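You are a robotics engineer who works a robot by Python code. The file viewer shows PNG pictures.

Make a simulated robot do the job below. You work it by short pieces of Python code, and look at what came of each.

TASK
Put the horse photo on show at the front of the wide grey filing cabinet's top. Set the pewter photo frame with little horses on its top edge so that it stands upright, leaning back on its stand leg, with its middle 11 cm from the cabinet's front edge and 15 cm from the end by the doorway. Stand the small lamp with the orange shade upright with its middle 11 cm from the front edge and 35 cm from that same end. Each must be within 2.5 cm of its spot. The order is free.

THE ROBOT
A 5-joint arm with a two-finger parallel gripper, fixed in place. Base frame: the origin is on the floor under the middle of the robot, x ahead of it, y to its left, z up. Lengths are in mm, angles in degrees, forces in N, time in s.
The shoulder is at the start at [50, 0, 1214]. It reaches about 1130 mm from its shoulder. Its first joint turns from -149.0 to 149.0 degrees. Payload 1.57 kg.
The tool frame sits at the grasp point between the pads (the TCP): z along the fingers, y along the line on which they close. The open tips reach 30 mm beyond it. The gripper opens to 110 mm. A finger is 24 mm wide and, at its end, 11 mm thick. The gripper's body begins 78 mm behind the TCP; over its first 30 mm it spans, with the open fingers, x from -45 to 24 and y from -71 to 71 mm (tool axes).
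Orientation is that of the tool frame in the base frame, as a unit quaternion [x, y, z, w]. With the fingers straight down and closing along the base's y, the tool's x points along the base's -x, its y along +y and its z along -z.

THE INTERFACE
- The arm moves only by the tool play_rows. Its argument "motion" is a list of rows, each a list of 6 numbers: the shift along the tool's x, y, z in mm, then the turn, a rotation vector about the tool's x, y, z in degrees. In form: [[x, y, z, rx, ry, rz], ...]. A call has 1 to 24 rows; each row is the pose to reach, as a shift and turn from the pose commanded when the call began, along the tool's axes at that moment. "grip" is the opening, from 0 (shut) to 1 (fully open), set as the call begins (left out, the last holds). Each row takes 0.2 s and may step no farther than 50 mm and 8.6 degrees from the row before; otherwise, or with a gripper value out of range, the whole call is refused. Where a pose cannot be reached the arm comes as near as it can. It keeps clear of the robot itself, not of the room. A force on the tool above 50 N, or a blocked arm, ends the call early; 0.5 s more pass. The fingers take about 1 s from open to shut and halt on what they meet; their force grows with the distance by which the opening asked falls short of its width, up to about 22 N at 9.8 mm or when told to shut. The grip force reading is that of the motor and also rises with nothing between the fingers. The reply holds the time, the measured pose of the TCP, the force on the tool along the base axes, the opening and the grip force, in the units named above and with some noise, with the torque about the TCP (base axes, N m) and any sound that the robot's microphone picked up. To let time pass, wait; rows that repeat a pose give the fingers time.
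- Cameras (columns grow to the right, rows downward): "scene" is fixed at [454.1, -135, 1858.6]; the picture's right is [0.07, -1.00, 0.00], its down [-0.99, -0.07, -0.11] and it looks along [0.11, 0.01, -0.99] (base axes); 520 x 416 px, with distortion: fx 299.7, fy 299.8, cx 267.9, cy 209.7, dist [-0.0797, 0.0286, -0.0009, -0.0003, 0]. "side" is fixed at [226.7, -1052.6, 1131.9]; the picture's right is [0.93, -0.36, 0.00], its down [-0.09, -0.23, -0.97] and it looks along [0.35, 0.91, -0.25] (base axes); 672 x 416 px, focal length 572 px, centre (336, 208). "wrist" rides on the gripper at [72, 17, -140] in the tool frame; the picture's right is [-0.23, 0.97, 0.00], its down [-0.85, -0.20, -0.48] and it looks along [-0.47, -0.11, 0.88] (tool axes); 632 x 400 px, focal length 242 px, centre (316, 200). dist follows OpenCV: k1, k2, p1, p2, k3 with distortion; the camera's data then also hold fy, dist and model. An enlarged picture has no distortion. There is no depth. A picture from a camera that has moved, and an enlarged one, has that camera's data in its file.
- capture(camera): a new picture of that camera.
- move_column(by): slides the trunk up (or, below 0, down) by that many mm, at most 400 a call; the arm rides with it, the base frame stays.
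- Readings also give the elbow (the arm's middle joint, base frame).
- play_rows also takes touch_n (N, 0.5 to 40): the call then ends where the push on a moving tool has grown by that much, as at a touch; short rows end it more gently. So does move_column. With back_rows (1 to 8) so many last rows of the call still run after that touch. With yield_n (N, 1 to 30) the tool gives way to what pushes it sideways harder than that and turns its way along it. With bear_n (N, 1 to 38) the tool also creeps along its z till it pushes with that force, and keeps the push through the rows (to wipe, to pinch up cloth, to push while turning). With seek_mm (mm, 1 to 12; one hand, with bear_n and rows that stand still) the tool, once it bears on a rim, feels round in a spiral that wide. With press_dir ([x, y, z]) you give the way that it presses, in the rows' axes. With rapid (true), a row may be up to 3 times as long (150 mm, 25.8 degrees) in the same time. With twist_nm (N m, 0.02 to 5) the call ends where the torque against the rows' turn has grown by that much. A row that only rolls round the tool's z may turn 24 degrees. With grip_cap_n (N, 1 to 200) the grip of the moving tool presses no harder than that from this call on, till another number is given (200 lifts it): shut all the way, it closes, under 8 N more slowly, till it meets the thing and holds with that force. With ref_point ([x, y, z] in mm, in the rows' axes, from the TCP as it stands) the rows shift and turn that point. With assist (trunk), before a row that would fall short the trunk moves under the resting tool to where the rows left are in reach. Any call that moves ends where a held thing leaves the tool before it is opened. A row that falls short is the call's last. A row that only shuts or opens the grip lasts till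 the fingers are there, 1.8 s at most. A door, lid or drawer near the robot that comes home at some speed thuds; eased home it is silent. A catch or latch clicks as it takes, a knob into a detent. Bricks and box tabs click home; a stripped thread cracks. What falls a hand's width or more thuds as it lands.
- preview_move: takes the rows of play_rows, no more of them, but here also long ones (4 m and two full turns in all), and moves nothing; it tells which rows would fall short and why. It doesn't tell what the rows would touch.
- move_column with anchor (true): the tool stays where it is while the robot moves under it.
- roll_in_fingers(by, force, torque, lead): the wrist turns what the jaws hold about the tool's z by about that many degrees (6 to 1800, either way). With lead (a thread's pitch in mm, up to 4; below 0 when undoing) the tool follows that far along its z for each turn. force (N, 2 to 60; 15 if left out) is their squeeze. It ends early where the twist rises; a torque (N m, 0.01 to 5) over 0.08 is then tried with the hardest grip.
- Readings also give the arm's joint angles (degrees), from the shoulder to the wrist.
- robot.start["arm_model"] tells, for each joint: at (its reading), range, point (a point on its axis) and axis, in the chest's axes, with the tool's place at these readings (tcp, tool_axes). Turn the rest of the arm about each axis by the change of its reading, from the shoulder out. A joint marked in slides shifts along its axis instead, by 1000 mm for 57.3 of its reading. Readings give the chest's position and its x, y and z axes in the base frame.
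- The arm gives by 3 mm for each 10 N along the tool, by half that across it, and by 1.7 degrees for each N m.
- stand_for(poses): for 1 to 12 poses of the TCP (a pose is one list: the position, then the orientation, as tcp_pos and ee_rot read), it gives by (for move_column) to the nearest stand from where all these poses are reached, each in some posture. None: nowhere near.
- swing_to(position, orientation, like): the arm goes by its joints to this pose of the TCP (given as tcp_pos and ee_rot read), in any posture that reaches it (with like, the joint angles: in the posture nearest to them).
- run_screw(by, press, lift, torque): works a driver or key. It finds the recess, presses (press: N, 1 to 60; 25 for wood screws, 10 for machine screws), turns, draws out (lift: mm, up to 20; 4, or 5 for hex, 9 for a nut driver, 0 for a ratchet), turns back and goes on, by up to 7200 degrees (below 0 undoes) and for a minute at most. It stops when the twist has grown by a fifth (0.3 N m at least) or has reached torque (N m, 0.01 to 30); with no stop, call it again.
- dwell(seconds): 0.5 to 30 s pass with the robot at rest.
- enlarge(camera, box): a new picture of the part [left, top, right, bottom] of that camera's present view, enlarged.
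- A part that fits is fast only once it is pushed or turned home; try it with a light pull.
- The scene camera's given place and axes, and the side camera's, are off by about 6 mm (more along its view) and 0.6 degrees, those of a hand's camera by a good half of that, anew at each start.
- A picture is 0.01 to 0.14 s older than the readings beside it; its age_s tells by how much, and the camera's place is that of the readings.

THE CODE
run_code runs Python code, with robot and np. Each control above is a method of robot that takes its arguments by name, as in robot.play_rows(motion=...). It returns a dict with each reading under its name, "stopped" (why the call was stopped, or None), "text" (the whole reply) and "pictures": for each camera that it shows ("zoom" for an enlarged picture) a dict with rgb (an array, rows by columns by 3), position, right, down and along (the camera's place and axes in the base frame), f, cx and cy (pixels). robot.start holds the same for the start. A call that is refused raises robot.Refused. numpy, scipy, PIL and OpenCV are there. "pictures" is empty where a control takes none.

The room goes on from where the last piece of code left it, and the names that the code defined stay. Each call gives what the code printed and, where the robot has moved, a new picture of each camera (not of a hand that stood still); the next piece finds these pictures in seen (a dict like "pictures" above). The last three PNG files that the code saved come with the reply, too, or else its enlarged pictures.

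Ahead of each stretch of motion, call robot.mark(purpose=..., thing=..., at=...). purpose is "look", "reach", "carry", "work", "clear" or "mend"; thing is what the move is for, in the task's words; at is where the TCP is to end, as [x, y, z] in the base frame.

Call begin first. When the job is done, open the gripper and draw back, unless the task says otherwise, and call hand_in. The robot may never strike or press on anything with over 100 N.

Request:
begin()

```text
The code runs in /workdir/runs/start0.
time: 0.0
tcp_pos: [773.9, 259.2, 976.4]
ee_rot: [0.0, 1.0, 0.0, 0.001]
force: [-0.6, 0.5, -0.3]
ft_torque: [0.02, 0.04, 0.01]
grip_width: 109.9
finger_force: 0.0
joint angles: [-19.6, 0.0, 0.0, 14.3, 0.0, -90.0, 19.6]
elbow: [681.3, 224.8, 1212.0]
trunk travel left (down, up): [-709.0, 261.0]
chest position: [0.8, 0.2, 1214.3]
chest axes: [[1.0, 0.0, 0.0001], [0.0, 1.0, 0.0], [-0.0001, 0.0, 1.0]]
at 0 s; pictures: scene, wrist, side
```

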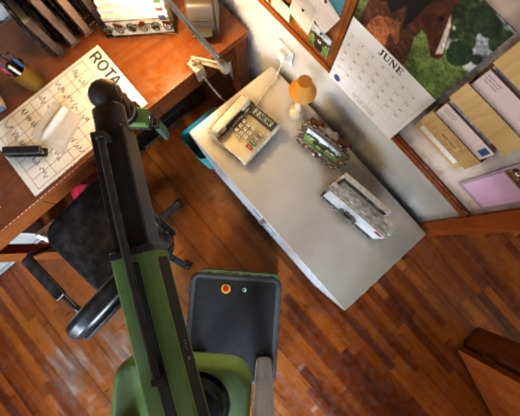

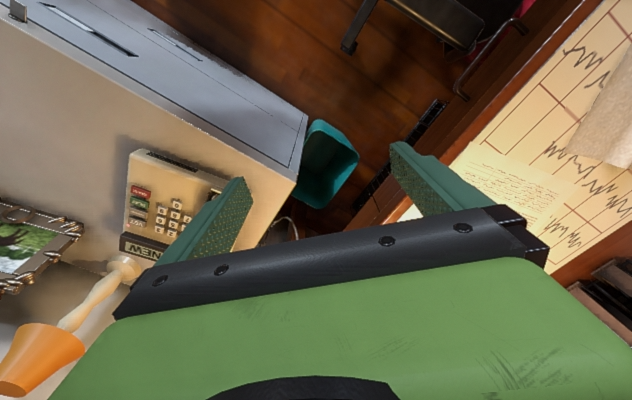

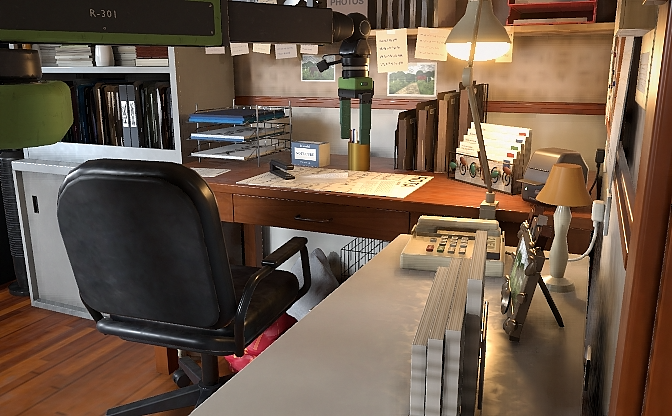

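```python
import json
from PIL import Image
print(robot.start.keys())
print(json.dumps(robot.start['arm_model'],default=str))
for k,v in robot.start['pictures'].items():
    print(k,{a:b for a,b in v.items() if a!='rgb'})
def zoom(cam,box,name=None):
    r=robot.enlarge(camera=cam,box=box)
    p=r['pictures']['zoom']
    if name: Image.fromarray(p['rgb']).save(name+'.png')
    print(name,p['rgb'].shape,{a:b for a,b in p.items() if a!='rgb'})
    return p
z1=zoom('scene',[170,50,440,320],'z1')
z2=zoom('scene',[270,65,370,185],'z2')
z3=zoom('side',[470,150,630,350],'z3')
```

```text
dict_keys(['stopped', 'text', 'time', 'tcp_pos', 'ee_rot', 'force', 'ft_torque', 'grip_width', 'finger_force', 'joint angles', 'elbow', 'trunk travel left (down, up)', 'chest position', 'chest axes', 'pictures', 'arm_model'])
{"at": [-19.64, 0.0, 0.0, 14.26, 0.02, -89.95, 19.62], "range": [[-147.0, 147.0], [0.0, 0.0], [0.0, 0.0], [0.0, 22.0], [-164.0, 164.0], [-115.0, 115.0], [-172.0, 172.0]], "point": [[50.1, 0.0, -109.9], [50.1, 0.0, 0.1], [426.8, 134.4, 0.1], [680.1, 224.8, 0.1], [680.1, 224.8, 0.1], [774.3, 258.4, 0.1], [774.4, 258.4, -64.9]], "axis": [[-0.0001, 0.0, -1.0], [0.0, 0.0, 0.0], [0.0, 0.0, 0.0], [0.9418, 0.3361, 0.0], [0.9418, 0.3361, 0.0], [0.3361, -0.9418, -0.0004], [0.0006, 0.0007, -1.0]], "slides": [false, false, false, true, false, false, false], "tcp": [774.5, 258.5, -237.9], "tool_axes": [[-1.0, -0.0004, -0.0006], [-0.0004, 1.0, 0.0007], [0.0006, 0.0007, -1.0]]}
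scene {'position': array([ 454.1, -135. , 1858.6]), 'right': array([ 0.0749, -0.9972,  0.    ]), 'down': array([-0.9907, -0.0744, -0.114 ]), 'along': array([ 0.1137,  0.0085, -0.9935]), 'f': 299.7, 'cx': 267.9, 'cy': 209.7, 'fy': 299.8, 'dist': array([-0.0797,  0.0286, -0.0009, -0.0003,  0.    ]), 'model': 'radial', 'age_s': 0.079}
wrist {'position': array([ 702.9,  274.9, 1116.4]), 'right': array([0.2257, 0.9741, 0.001 ]), 'down': array([ 0.8559, -0.1989,  0.4773]), 'along': array([ 0.4652, -0.1069, -0.8787]), 'f': 241.6, 'cx': 316.0, 'cy': 200.0, 'age_s': 0.091}
side {'position': array([  226.7, -1052.6,  1131.9]), 'right': array([ 0.9339, -0.3575,  0.    ]), 'down': array([-0.0882, -0.2303, -0.9691]), 'along': array([ 0.3464,  0.9051, -0.2466]), 'f': 571.5, 'cx': 336.0, 'cy': 208.0, 'age_s': 0.077}
z1 (417, 520, 3) {'position': array([ 454.1, -135. , 1858.6]), 'right': array([ 0.0749, -0.9972,  0.    ]), 'down': array([-0.9907, -0.0744, -0.114 ]), 'along': array([ 0.1137,  0.0085, -0.9935]), 'f': 446.3, 'cx': 201.3, 'cy': 247.1, 'age_s': 0.079}
z2 (417, 520, 3) {'position': array([ 454.1, -135. , 1858.6]), 'right': array([ 0.0749, -0.9972,  0.    ]), 'down': array([-0.9907, -0.0744, -0.114 ]), 'along': array([ 0.1137,  0.0085, -0.9935]), 'f': 1012.6, 'cx': 79.5, 'cy': 500.6, 'age_s': 0.079}
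z3 (416, 672, 3) {'position': array([  226.7, -1052.6,  1131.9]), 'right': array([ 0.9339, -0.3575,  0.    ]), 'down': array([-0.0882, -0.2303, -0.9691]), 'along': array([ 0.3464,  0.9051, -0.2466]), 'f': 1188.7, 'cx': -26.9, 'cy': 120.6, 'age_s': 0.077}
at 0 s; pictures: z1.png, z2.png, z3.png
```

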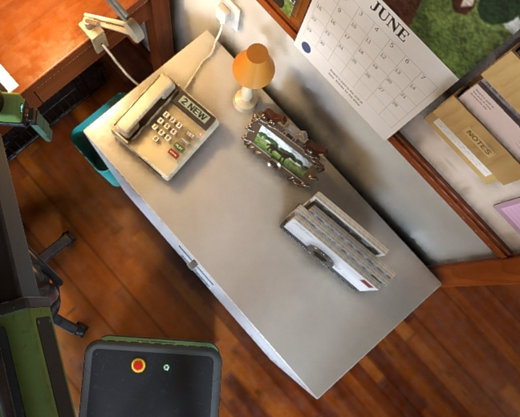

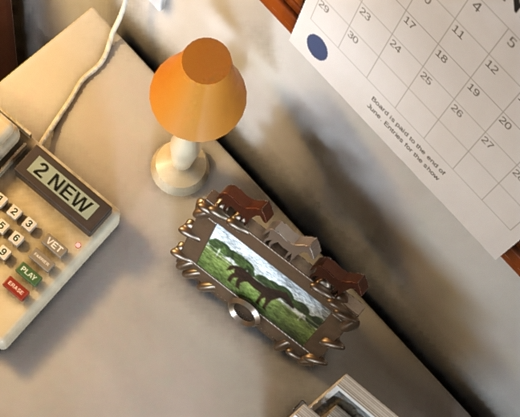

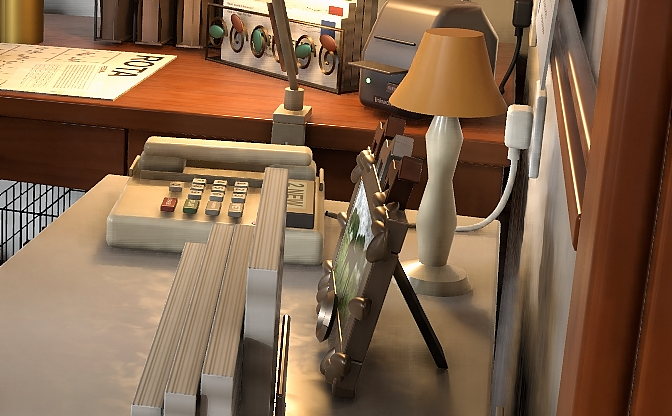

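```python
def up(p,name,s=2):
    im=Image.fromarray(p['rgb']); im.resize((im.width*s,im.height*s),Image.LANCZOS).save(name+'.png')
z4=zoom('side',[480,200,590,350]); up(z4,'z4')
z5=zoom('scene',[285,110,360,175]); up(z5,'z5')
z6=zoom('wrist',[0,150,200,400]); up(z6,'z6')
```

```text
None (416, 672, 3) {'position': array([  226.7, -1052.6,  1131.9]), 'right': array([ 0.9339, -0.3575,  0.    ]), 'down': array([-0.0882, -0.2303, -0.9691]), 'along': array([ 0.3464,  0.9051, -0.2466]), 'f': 1584.9, 'cx': -215.9, 'cy': 22.2, 'age_s': 0.077}
None (417, 520, 3) {'position': array([ 454.1, -135. , 1858.6]), 'right': array([ 0.0749, -0.9972,  0.    ]), 'down': array([-0.9907, -0.0744, -0.114 ]), 'along': array([ 0.1137,  0.0085, -0.9935]), 'f': 1884.3, 'cx': -88.0, 'cy': 635.5, 'age_s': 0.079}
None (400, 632, 3) {'position': array([ 702.9,  274.9, 1116.4]), 'right': array([0.2257, 0.9741, 0.001 ]), 'down': array([ 0.8559, -0.1989,  0.4773]), 'along': array([ 0.4652, -0.1069, -0.8787]), 'f': 386.5, 'cx': 505.6, 'cy': 80.0, 'age_s': 0.091}
at 0 s; pictures: z4.png, z5.png, z6.png
```

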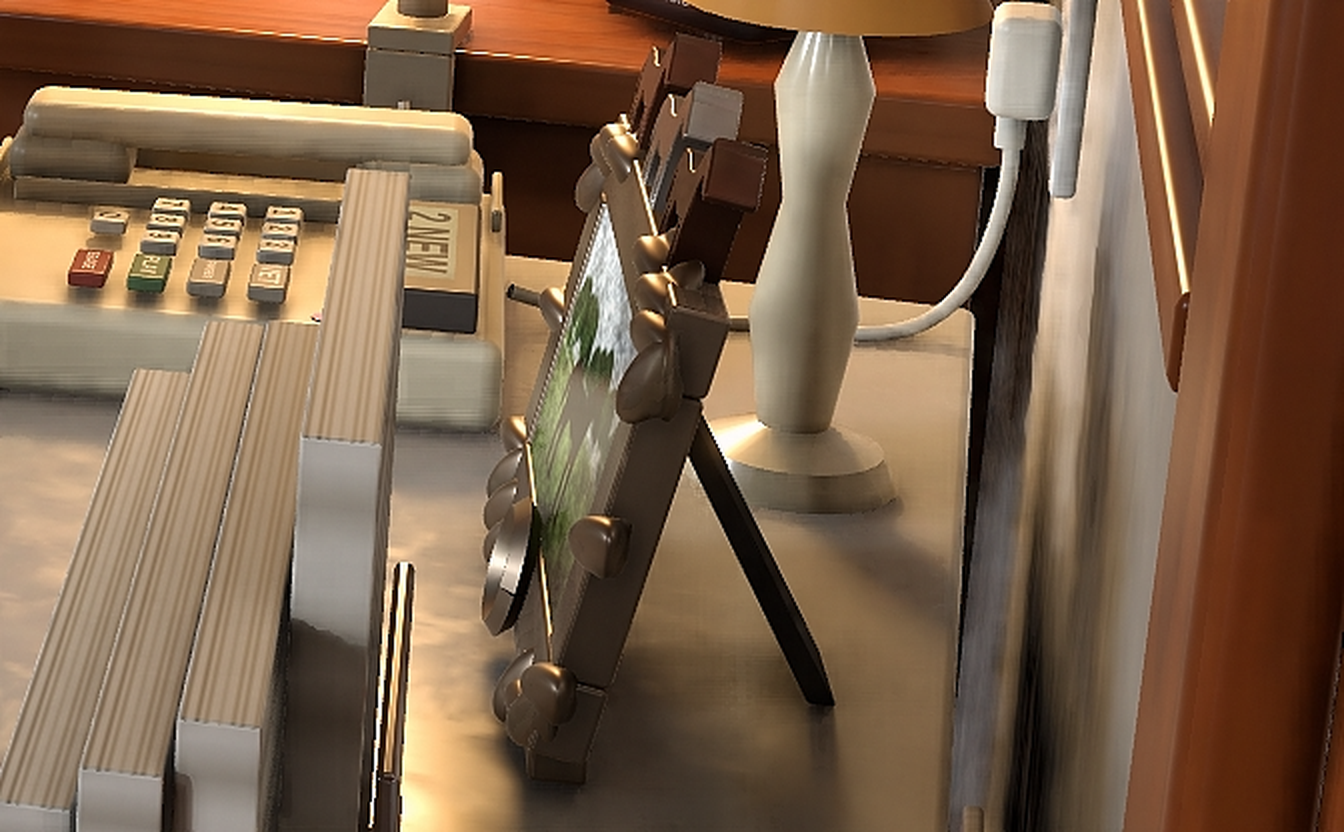

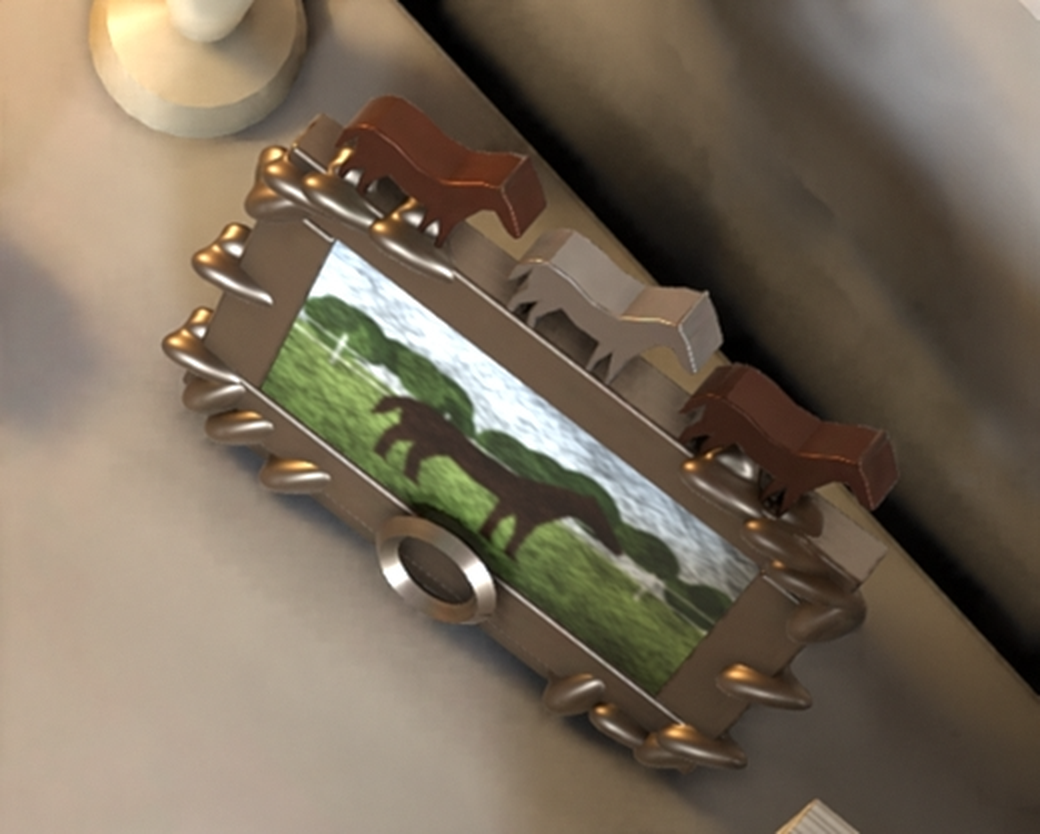

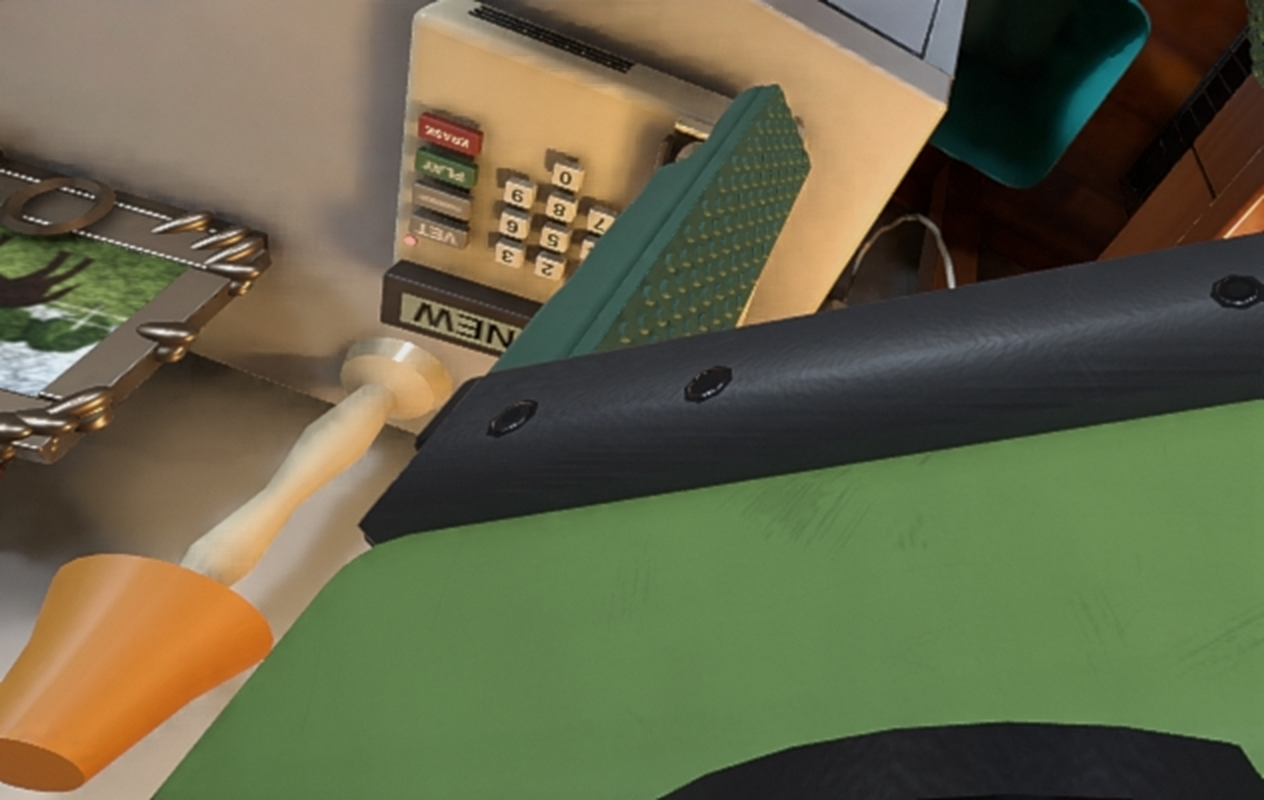

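```python
import cv2
from scipy.spatial.transform import Rotation as Rot
def ray(p,u,v):
    if 'dist' in p and p.get('dist') is not None:
        K=np.array([[p['f'],0,p['cx']],[0,p.get('fy',p['f']),p['cy']],[0,0,1]])
        x,y=cv2.undistortPoints(np.array([[[u,v]]],float),K,np.array(p['dist']))[0,0]
    else:
        x=(u-p['cx'])/p['f']; y=(v-p['cy'])/p['f']
    d=p['along']+x*p['right']+y*p['down']
    return np.array(p['position'],float), d/np.linalg.norm(d)
def onz(p,u,v,z):
    o,d=ray(p,u,v); return o+d*(z-o[2])/d[2]
def tri(*obs):
    A=np.zeros((3,3));b=np.zeros(3);rs=[]
    for p,u,v in obs:
        o,d=ray(p,u,v);M=np.eye(3)-np.outer(d,d);A+=M;b+=M@o;rs.append((o,M))
    X=np.linalg.solve(A,b)
    return X.round(1),[round(float(np.linalg.norm(M@(X-o))),1) for o,M in rs]
def proj(p,X):
    X=np.atleast_2d(np.array(X,float))-p['position']
    c=np.stack([X@p['right'],X@p['down'],X@p['along']],1)
    if p.get('dist') is not None:
        K=np.array([[p['f'],0,p['cx']],[0,p.get('fy',p['f']),p['cy']],[0,0,1]])
        return cv2.projectPoints(c,np.zeros(3),np.zeros(3),K,np.array(p['dist']))[0][:,0]
    return np.stack([p['cx']+p['f']*c[:,0]/c[:,2],p['cy']+p['f']*c[:,1]/c[:,2]],1)
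def zq(cam,box):
    return robot.enlarge(camera=cam,box=box)['pictures']['zoom']
c1=zq('scene',[150,95,236,165]);c2=zq('scene',[230,35,316,105]);c3=zq('scene',[385,200,471,270]);c4=zq('scene',[300,270,386,340])
Image.fromarray(np.vstack([np.hstack([c1['rgb'],c2['rgb']]),np.hstack([c4['rgb'],c3['rgb']])])).save('c.png')
s1=zq('side',[340,200,452,270]);s2=zq('side',[520,230,632,300]);s3=zq('side',[510,150,622,220]);s4=zq('side',[480,280,592,350])
Image.fromarray(np.vstack([np.hstack([s1['rgb'],s2['rgb']]),np.hstack([s3['rgb'],s4['rgb']])])).save('s.png')
l1=zq('scene',[265,65,345,130]); up(l1,'l1')
```

```text
at 0 s; pictures: c.png, s.png, l1.png
```

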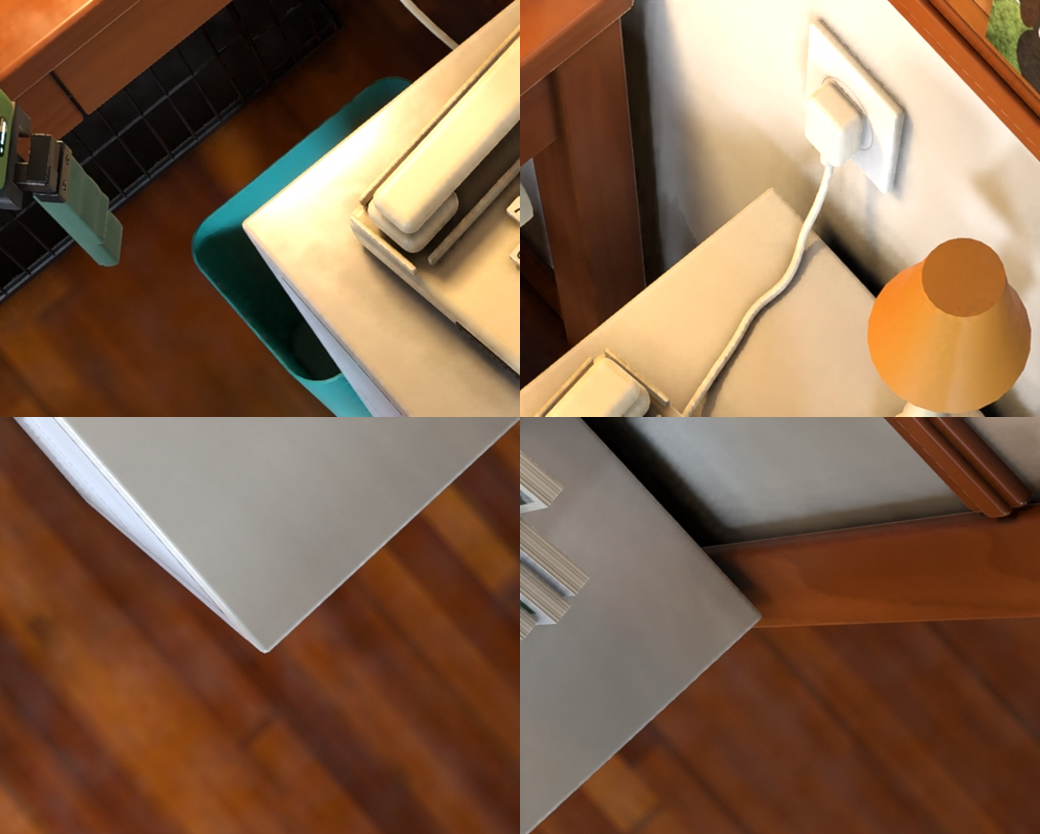

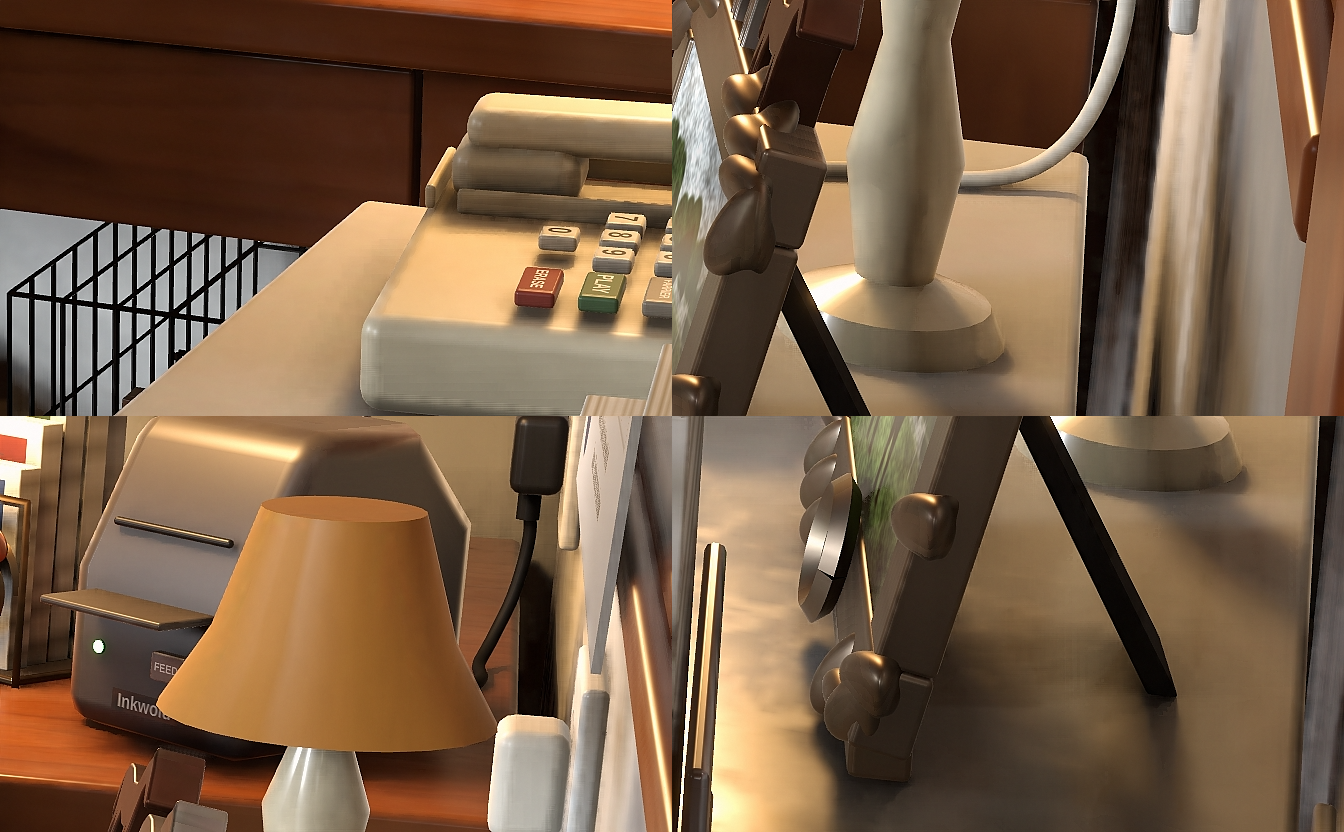

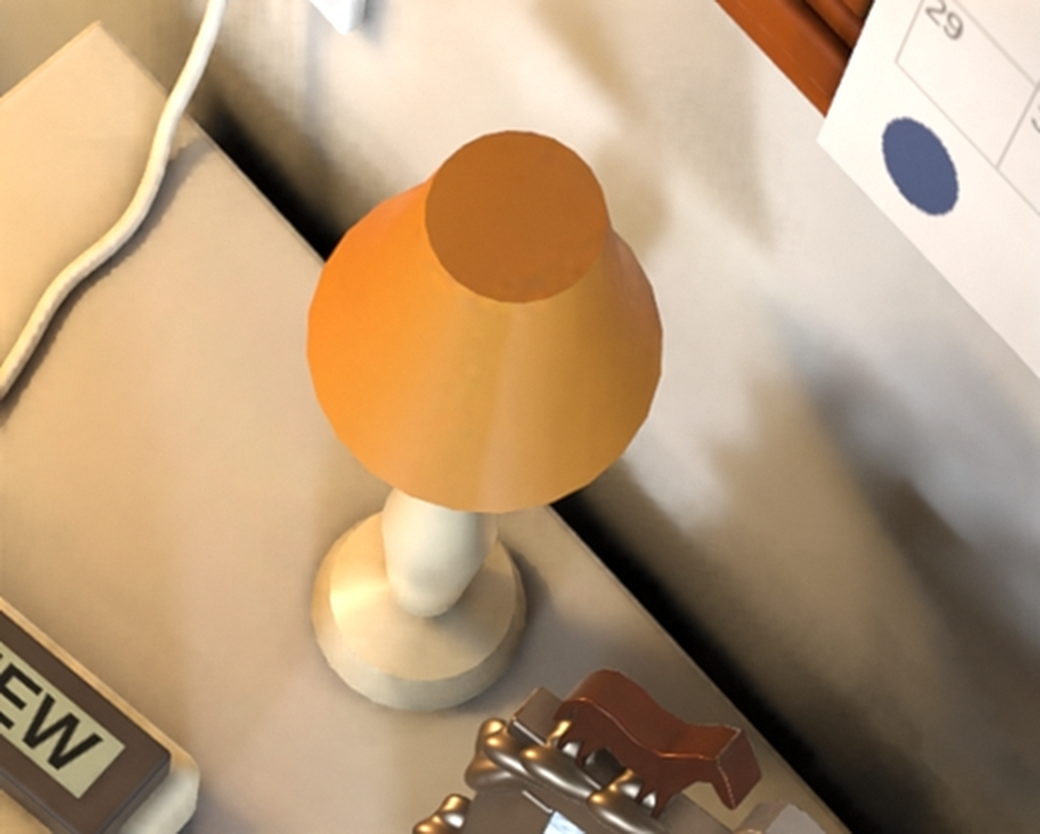

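```python
print('A front-far',tri((c1,242,224),(s1,365,200)),tri((c1,242,224),(z6,948/2,107/2)),tri((s1,365,200),(z6,948/2,107/2)))
print('B back-far',tri((c2,772-520,186),(s2,1087-672,154)))
print('lamp top',tri((l1,517/2,216/2),(s3,345,508-416)),tri((l1,517/2,216/2),(z6,37/2,765/2)),tri((s3,345,508-416),(z6,37/2,765/2)))
print('lamp base upper ring',tri((l1,421/2,595/2),(s2,897-672,302)))
print('frame near top back corner',tri((z5,886/2,553/2),(z4,728/2,320/2)))
print('photo top-left',tri((z5,336/2,240/2),(z4,605/2,198/2)),tri((z5,336/2,240/2),(z6,34/2,397/2)))
print('photo bottom-left',tri((z5,261/2,390/2),(z4,531/2,440/2)),tri((z5,261/2,390/2),(z6,189/2,266/2)))
print('photo bottom-right',tri((z5,657/2,694/2),(z4,554/2,635/2)))
print('photo top-right',tri((z5,760/2,572/2),(z4,645/2,345/2)))
for z in (720,730,740,750):
    P=[onz(c1,242,224,z),onz(c2,252,186,z),onz(c3,762-520,617-417,z),onz(c4,267,653-417,z)]
    print(z,np.round(P,1).tolist(),[round(np.linalg.norm(P[i]-P[(i+1)%4]),1) for i in range(4)])
```

```text
A front-far (array([883.9, 213.1, 701.5]), [6.7, 6.7]) (array([863. , 203.6, 740.5]), [0.1, 0.1]) (array([879.8, 196.3, 706.9]), [2.5, 2.5])
B back-far (array([1201.3, -100.3,  700.9]), [8.8, 8.8])
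lamp top (array([ 998.6, -221.8,  942.8]), [7.9, 7.9]) (array([ 985.2, -216.9,  949.8]), [1.5, 1.5]) (array([ 994.7, -234.9,  945.9]), [2.8, 2.8])
lamp base upper ring (array([1002.4, -219.7,  712.6]), [9.2, 9.2])
frame near top back corner (array([ 797.7, -408.6,  848.1]), [8.1, 8.1])
photo top-left (array([ 883.8, -253.3,  828.5]), [7.6, 7.6]) (array([ 869.4, -247.6,  842.9]), [1.4, 1.4])
photo bottom-left (array([ 870. , -242.7,  743.3]), [8.1, 8.1]) (array([ 854.3, -236.9,  760.8]), [1.7, 1.7])
photo bottom-right (array([ 783.2, -368.3,  742.3]), [7.3, 7.3])
photo top-right (array([ 796. , -378.4,  831. ]), [8.8, 8.8])
720 [[870.6, 209.8, 720.0], [1180.4, -96.2, 720.0], [535.5, -741.8, 720.0], [229.0, -439.9, 720.0]] [np.float64(435.5), np.float64(912.5), np.float64(430.2), np.float64(913.1)]
730 [[866.9, 206.8, 730.0], [1174.0, -96.6, 730.0], [534.8, -736.5, 730.0], [230.9, -437.2, 730.0]] [np.float64(431.6), np.float64(904.5), np.float64(426.5), np.float64(905.1)]
740 [[863.3, 203.7, 740.0], [1167.6, -96.9, 740.0], [534.1, -731.2, 740.0], [232.9, -434.6, 740.0]] [np.float64(427.8), np.float64(896.5), np.float64(422.7), np.float64(897.1)]
750 [[859.6, 200.7, 750.0], [1161.2, -97.3, 750.0], [533.4, -725.8, 750.0], [234.9, -431.9, 750.0]] [np.float64(424.0), np.float64(888.4), np.float64(418.9), np.float64(889.1)]
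at 0 s; pictures: none, as the robot has not moved
```

```python
g1=zq('side',[290,0,420,150]); up(g1,'g1')
g2=zq('scene',[80,70,190,160]); up(g2,'g2')
g3=zq('wrist',[100,100,550,330]); up(g3,'g3')
for m in ([[0,0,20,0,0,0]],[[0,0,40,0,0,0]],[[0,0,60,0,0,0]],[[0,0,100,0,0,0]],[[0,0,-60,0,0,0]],[[0,0,-100,0,0,0]]):
    print(m,robot.preview_move(motion=m)['text'])
```

```text
[[0, 0, 20, 0, 0, 0]] would fall short: row 1 (row 1: the arm can't take that pose from this posture; short by 20.0 mm and 0.0 degrees; no clear posture reaches the last pose from here; with assist the robot looks for a place from which the rows are in reach)
[[0, 0, 40, 0, 0, 0]] would fall short: row 1 (row 1: the arm can't take that pose from this posture; short by 39.0 mm and 0.0 degrees; no clear posture reaches the last pose from here; with assist the robot looks for a place from which the rows are in reach)
[[0, 0, 60, 0, 0, 0]] would fall short: row 1 (row 1: the arm can't take that pose from this posture; short by 59.0 mm and 0.0 degrees; no clear posture reaches the last pose from here; with assist the robot looks for a place from which the rows are in reach)
[[0, 0, 100, 0, 0, 0]] would fall short: row 1 (row 1: the arm can't take that pose from this posture; short by 99.0 mm and 0.0 degrees; the last pose is in reach with the trunk moved by -100.0 mm; with assist the robot looks for a place from which the rows are in reach)
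[[0, 0, -60, 0, 0, 0]] would fall short: row 1 (row 1: the arm can't take that pose from this posture; short by 61.0 mm and 0.0 degrees; no clear posture reaches the last pose from here; with assist the robot looks for a place from which the rows are in reach)
[[0, 0, -100, 0, 0, 0]] would fall short: row 1 (row 1: the arm can't take that pose from this posture; short by 101.0 mm and 0.0 degrees; the last pose is in reach with the trunk moved by 100.0 mm; with assist the robot looks for a place from which the rows are in reach)
at 0 s; pictures: scene, wrist, side, g1.png, g2.png, g3.png
```

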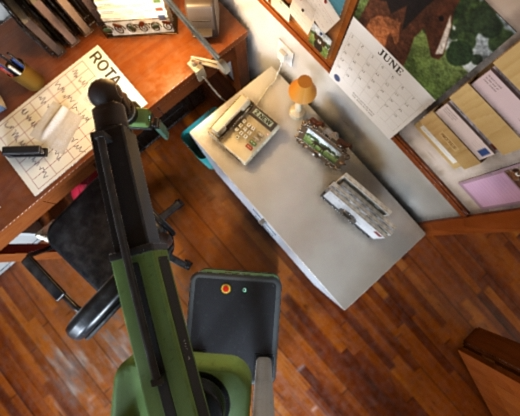

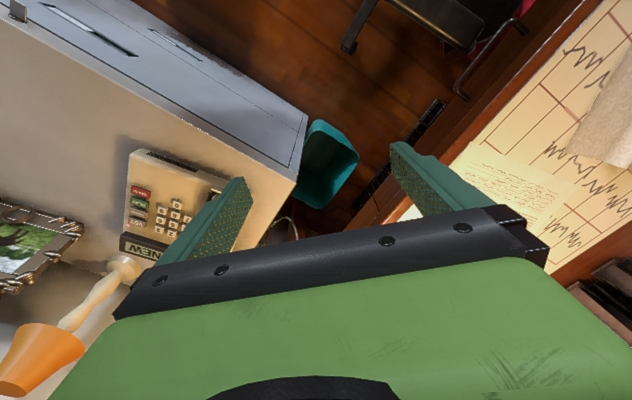

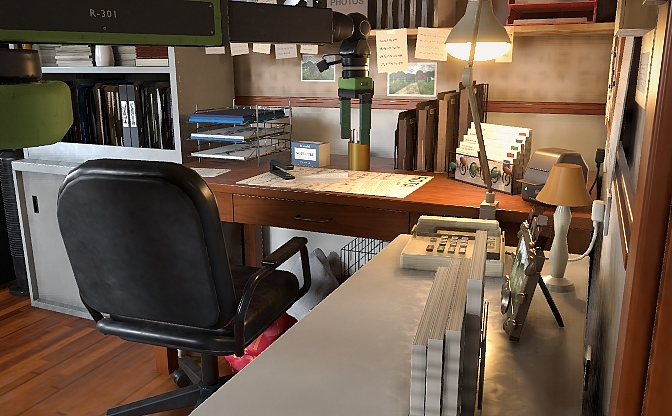

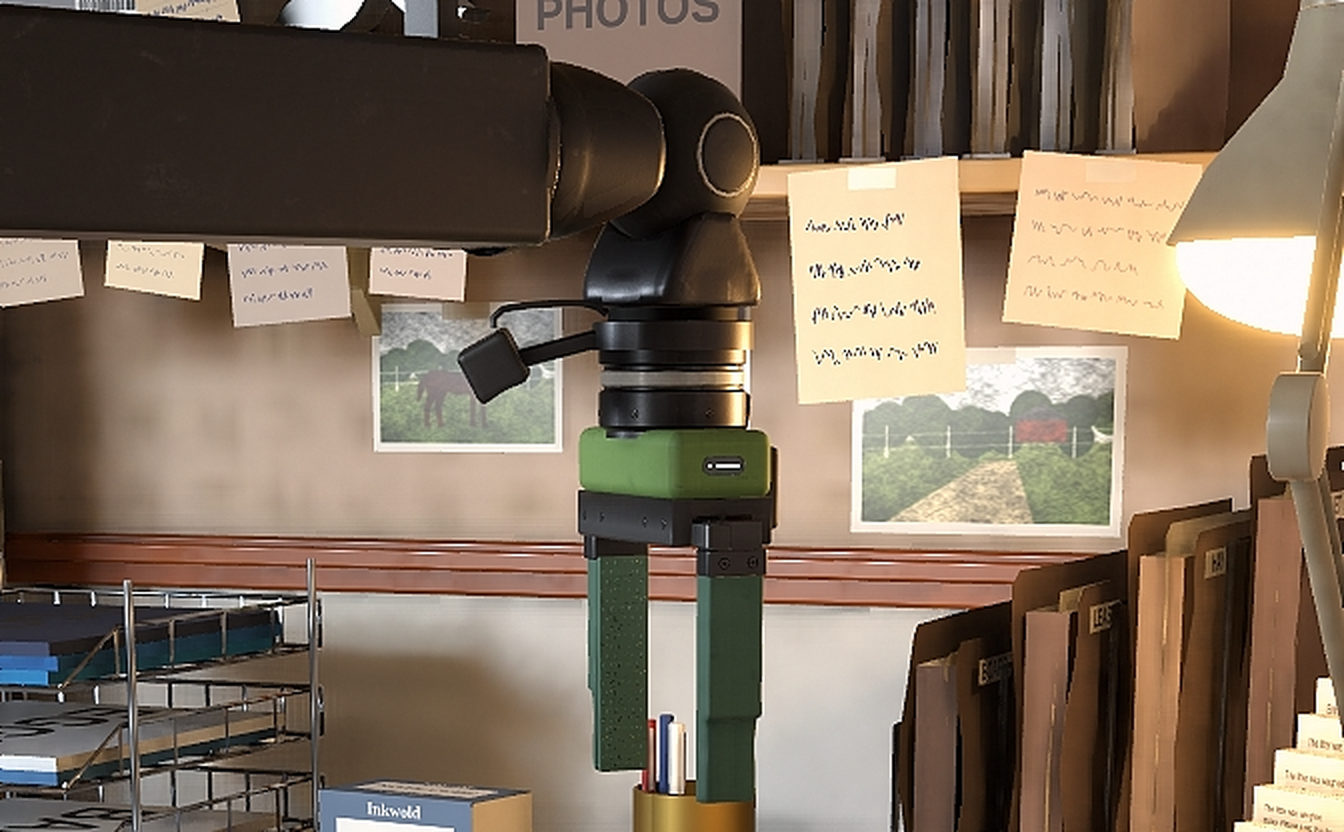

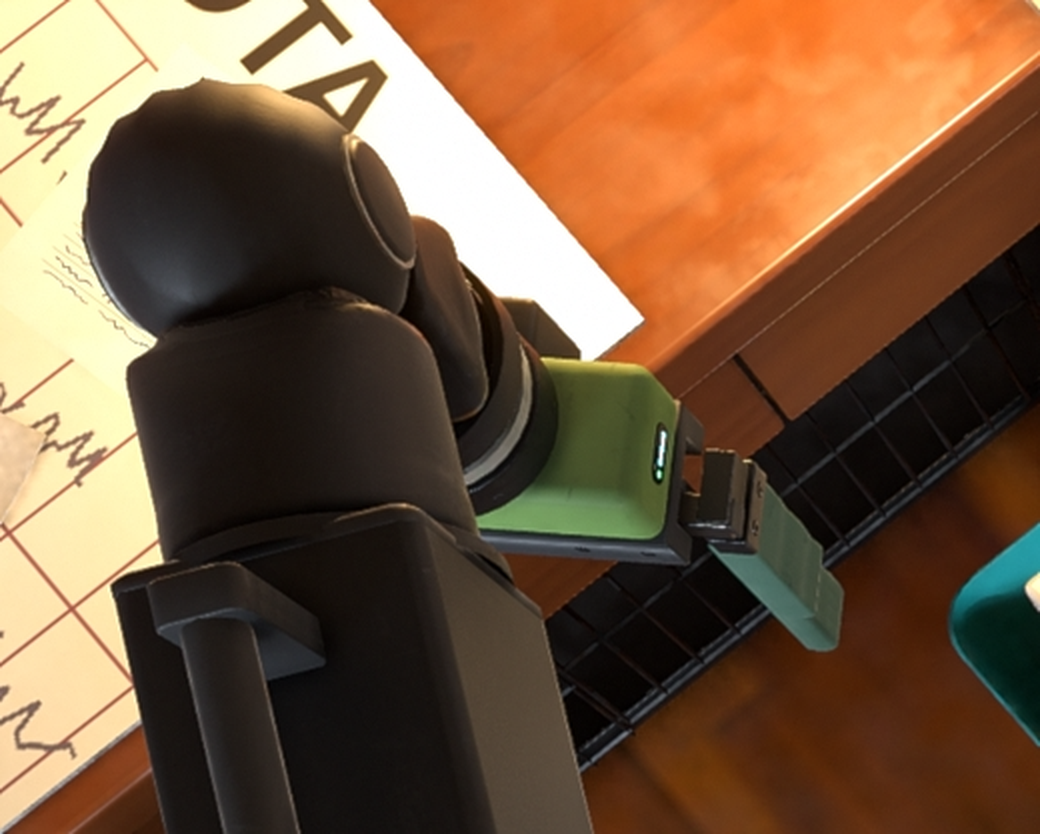

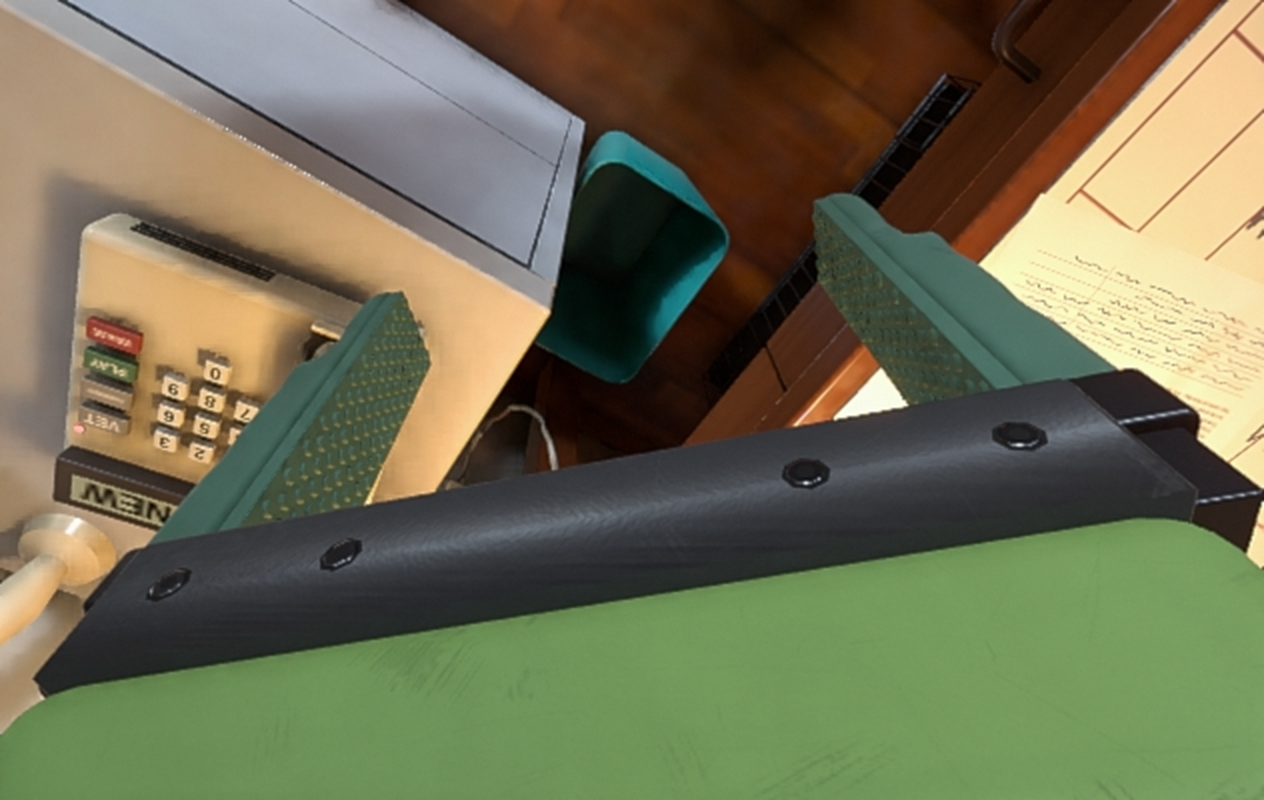

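```python
k1=zq('scene',[205,95,291,168]); up(k1,'k1')
k2=zq('side',[395,205,507,275]); up(k2,'k2')
k3=zq('wrist',[90,150,250,270]); up(k3,'k3')
T0=np.array(robot.start['tcp_pos']);R0=Rot.from_quat(robot.start['ee_rot']).as_matrix()
tips=np.array([[sx*12,sy*55,30] for sy in (-1,1) for sx in (-1,1)])
W=T0+tips@R0.T
print(tips)
for g in (g1,g2,g3): print((proj(g,np.vstack([W,T0+R0@[0,0,-238]]))*2).round(0).tolist())
```

```text
[[-12 -55  30]
 [ 12 -55  30]
 [-12  55  30]
 [ 12  55  30]]
[[735.0, 788.0], [684.0, 791.0], [639.0, 758.0], [591.0, 760.0], [664.0, 148.0]]
[[851.0, 579.0], [843.0, 643.0], [547.0, 557.0], [539.0, 621.0], [293.0, 220.0]]
[[432.0, 372.0], [402.0, 297.0], [817.0, 292.0], [809.0, 207.0], [597.0, -1092.0]]
at 0 s; pictures: k1.png, k2.png, k3.png
```

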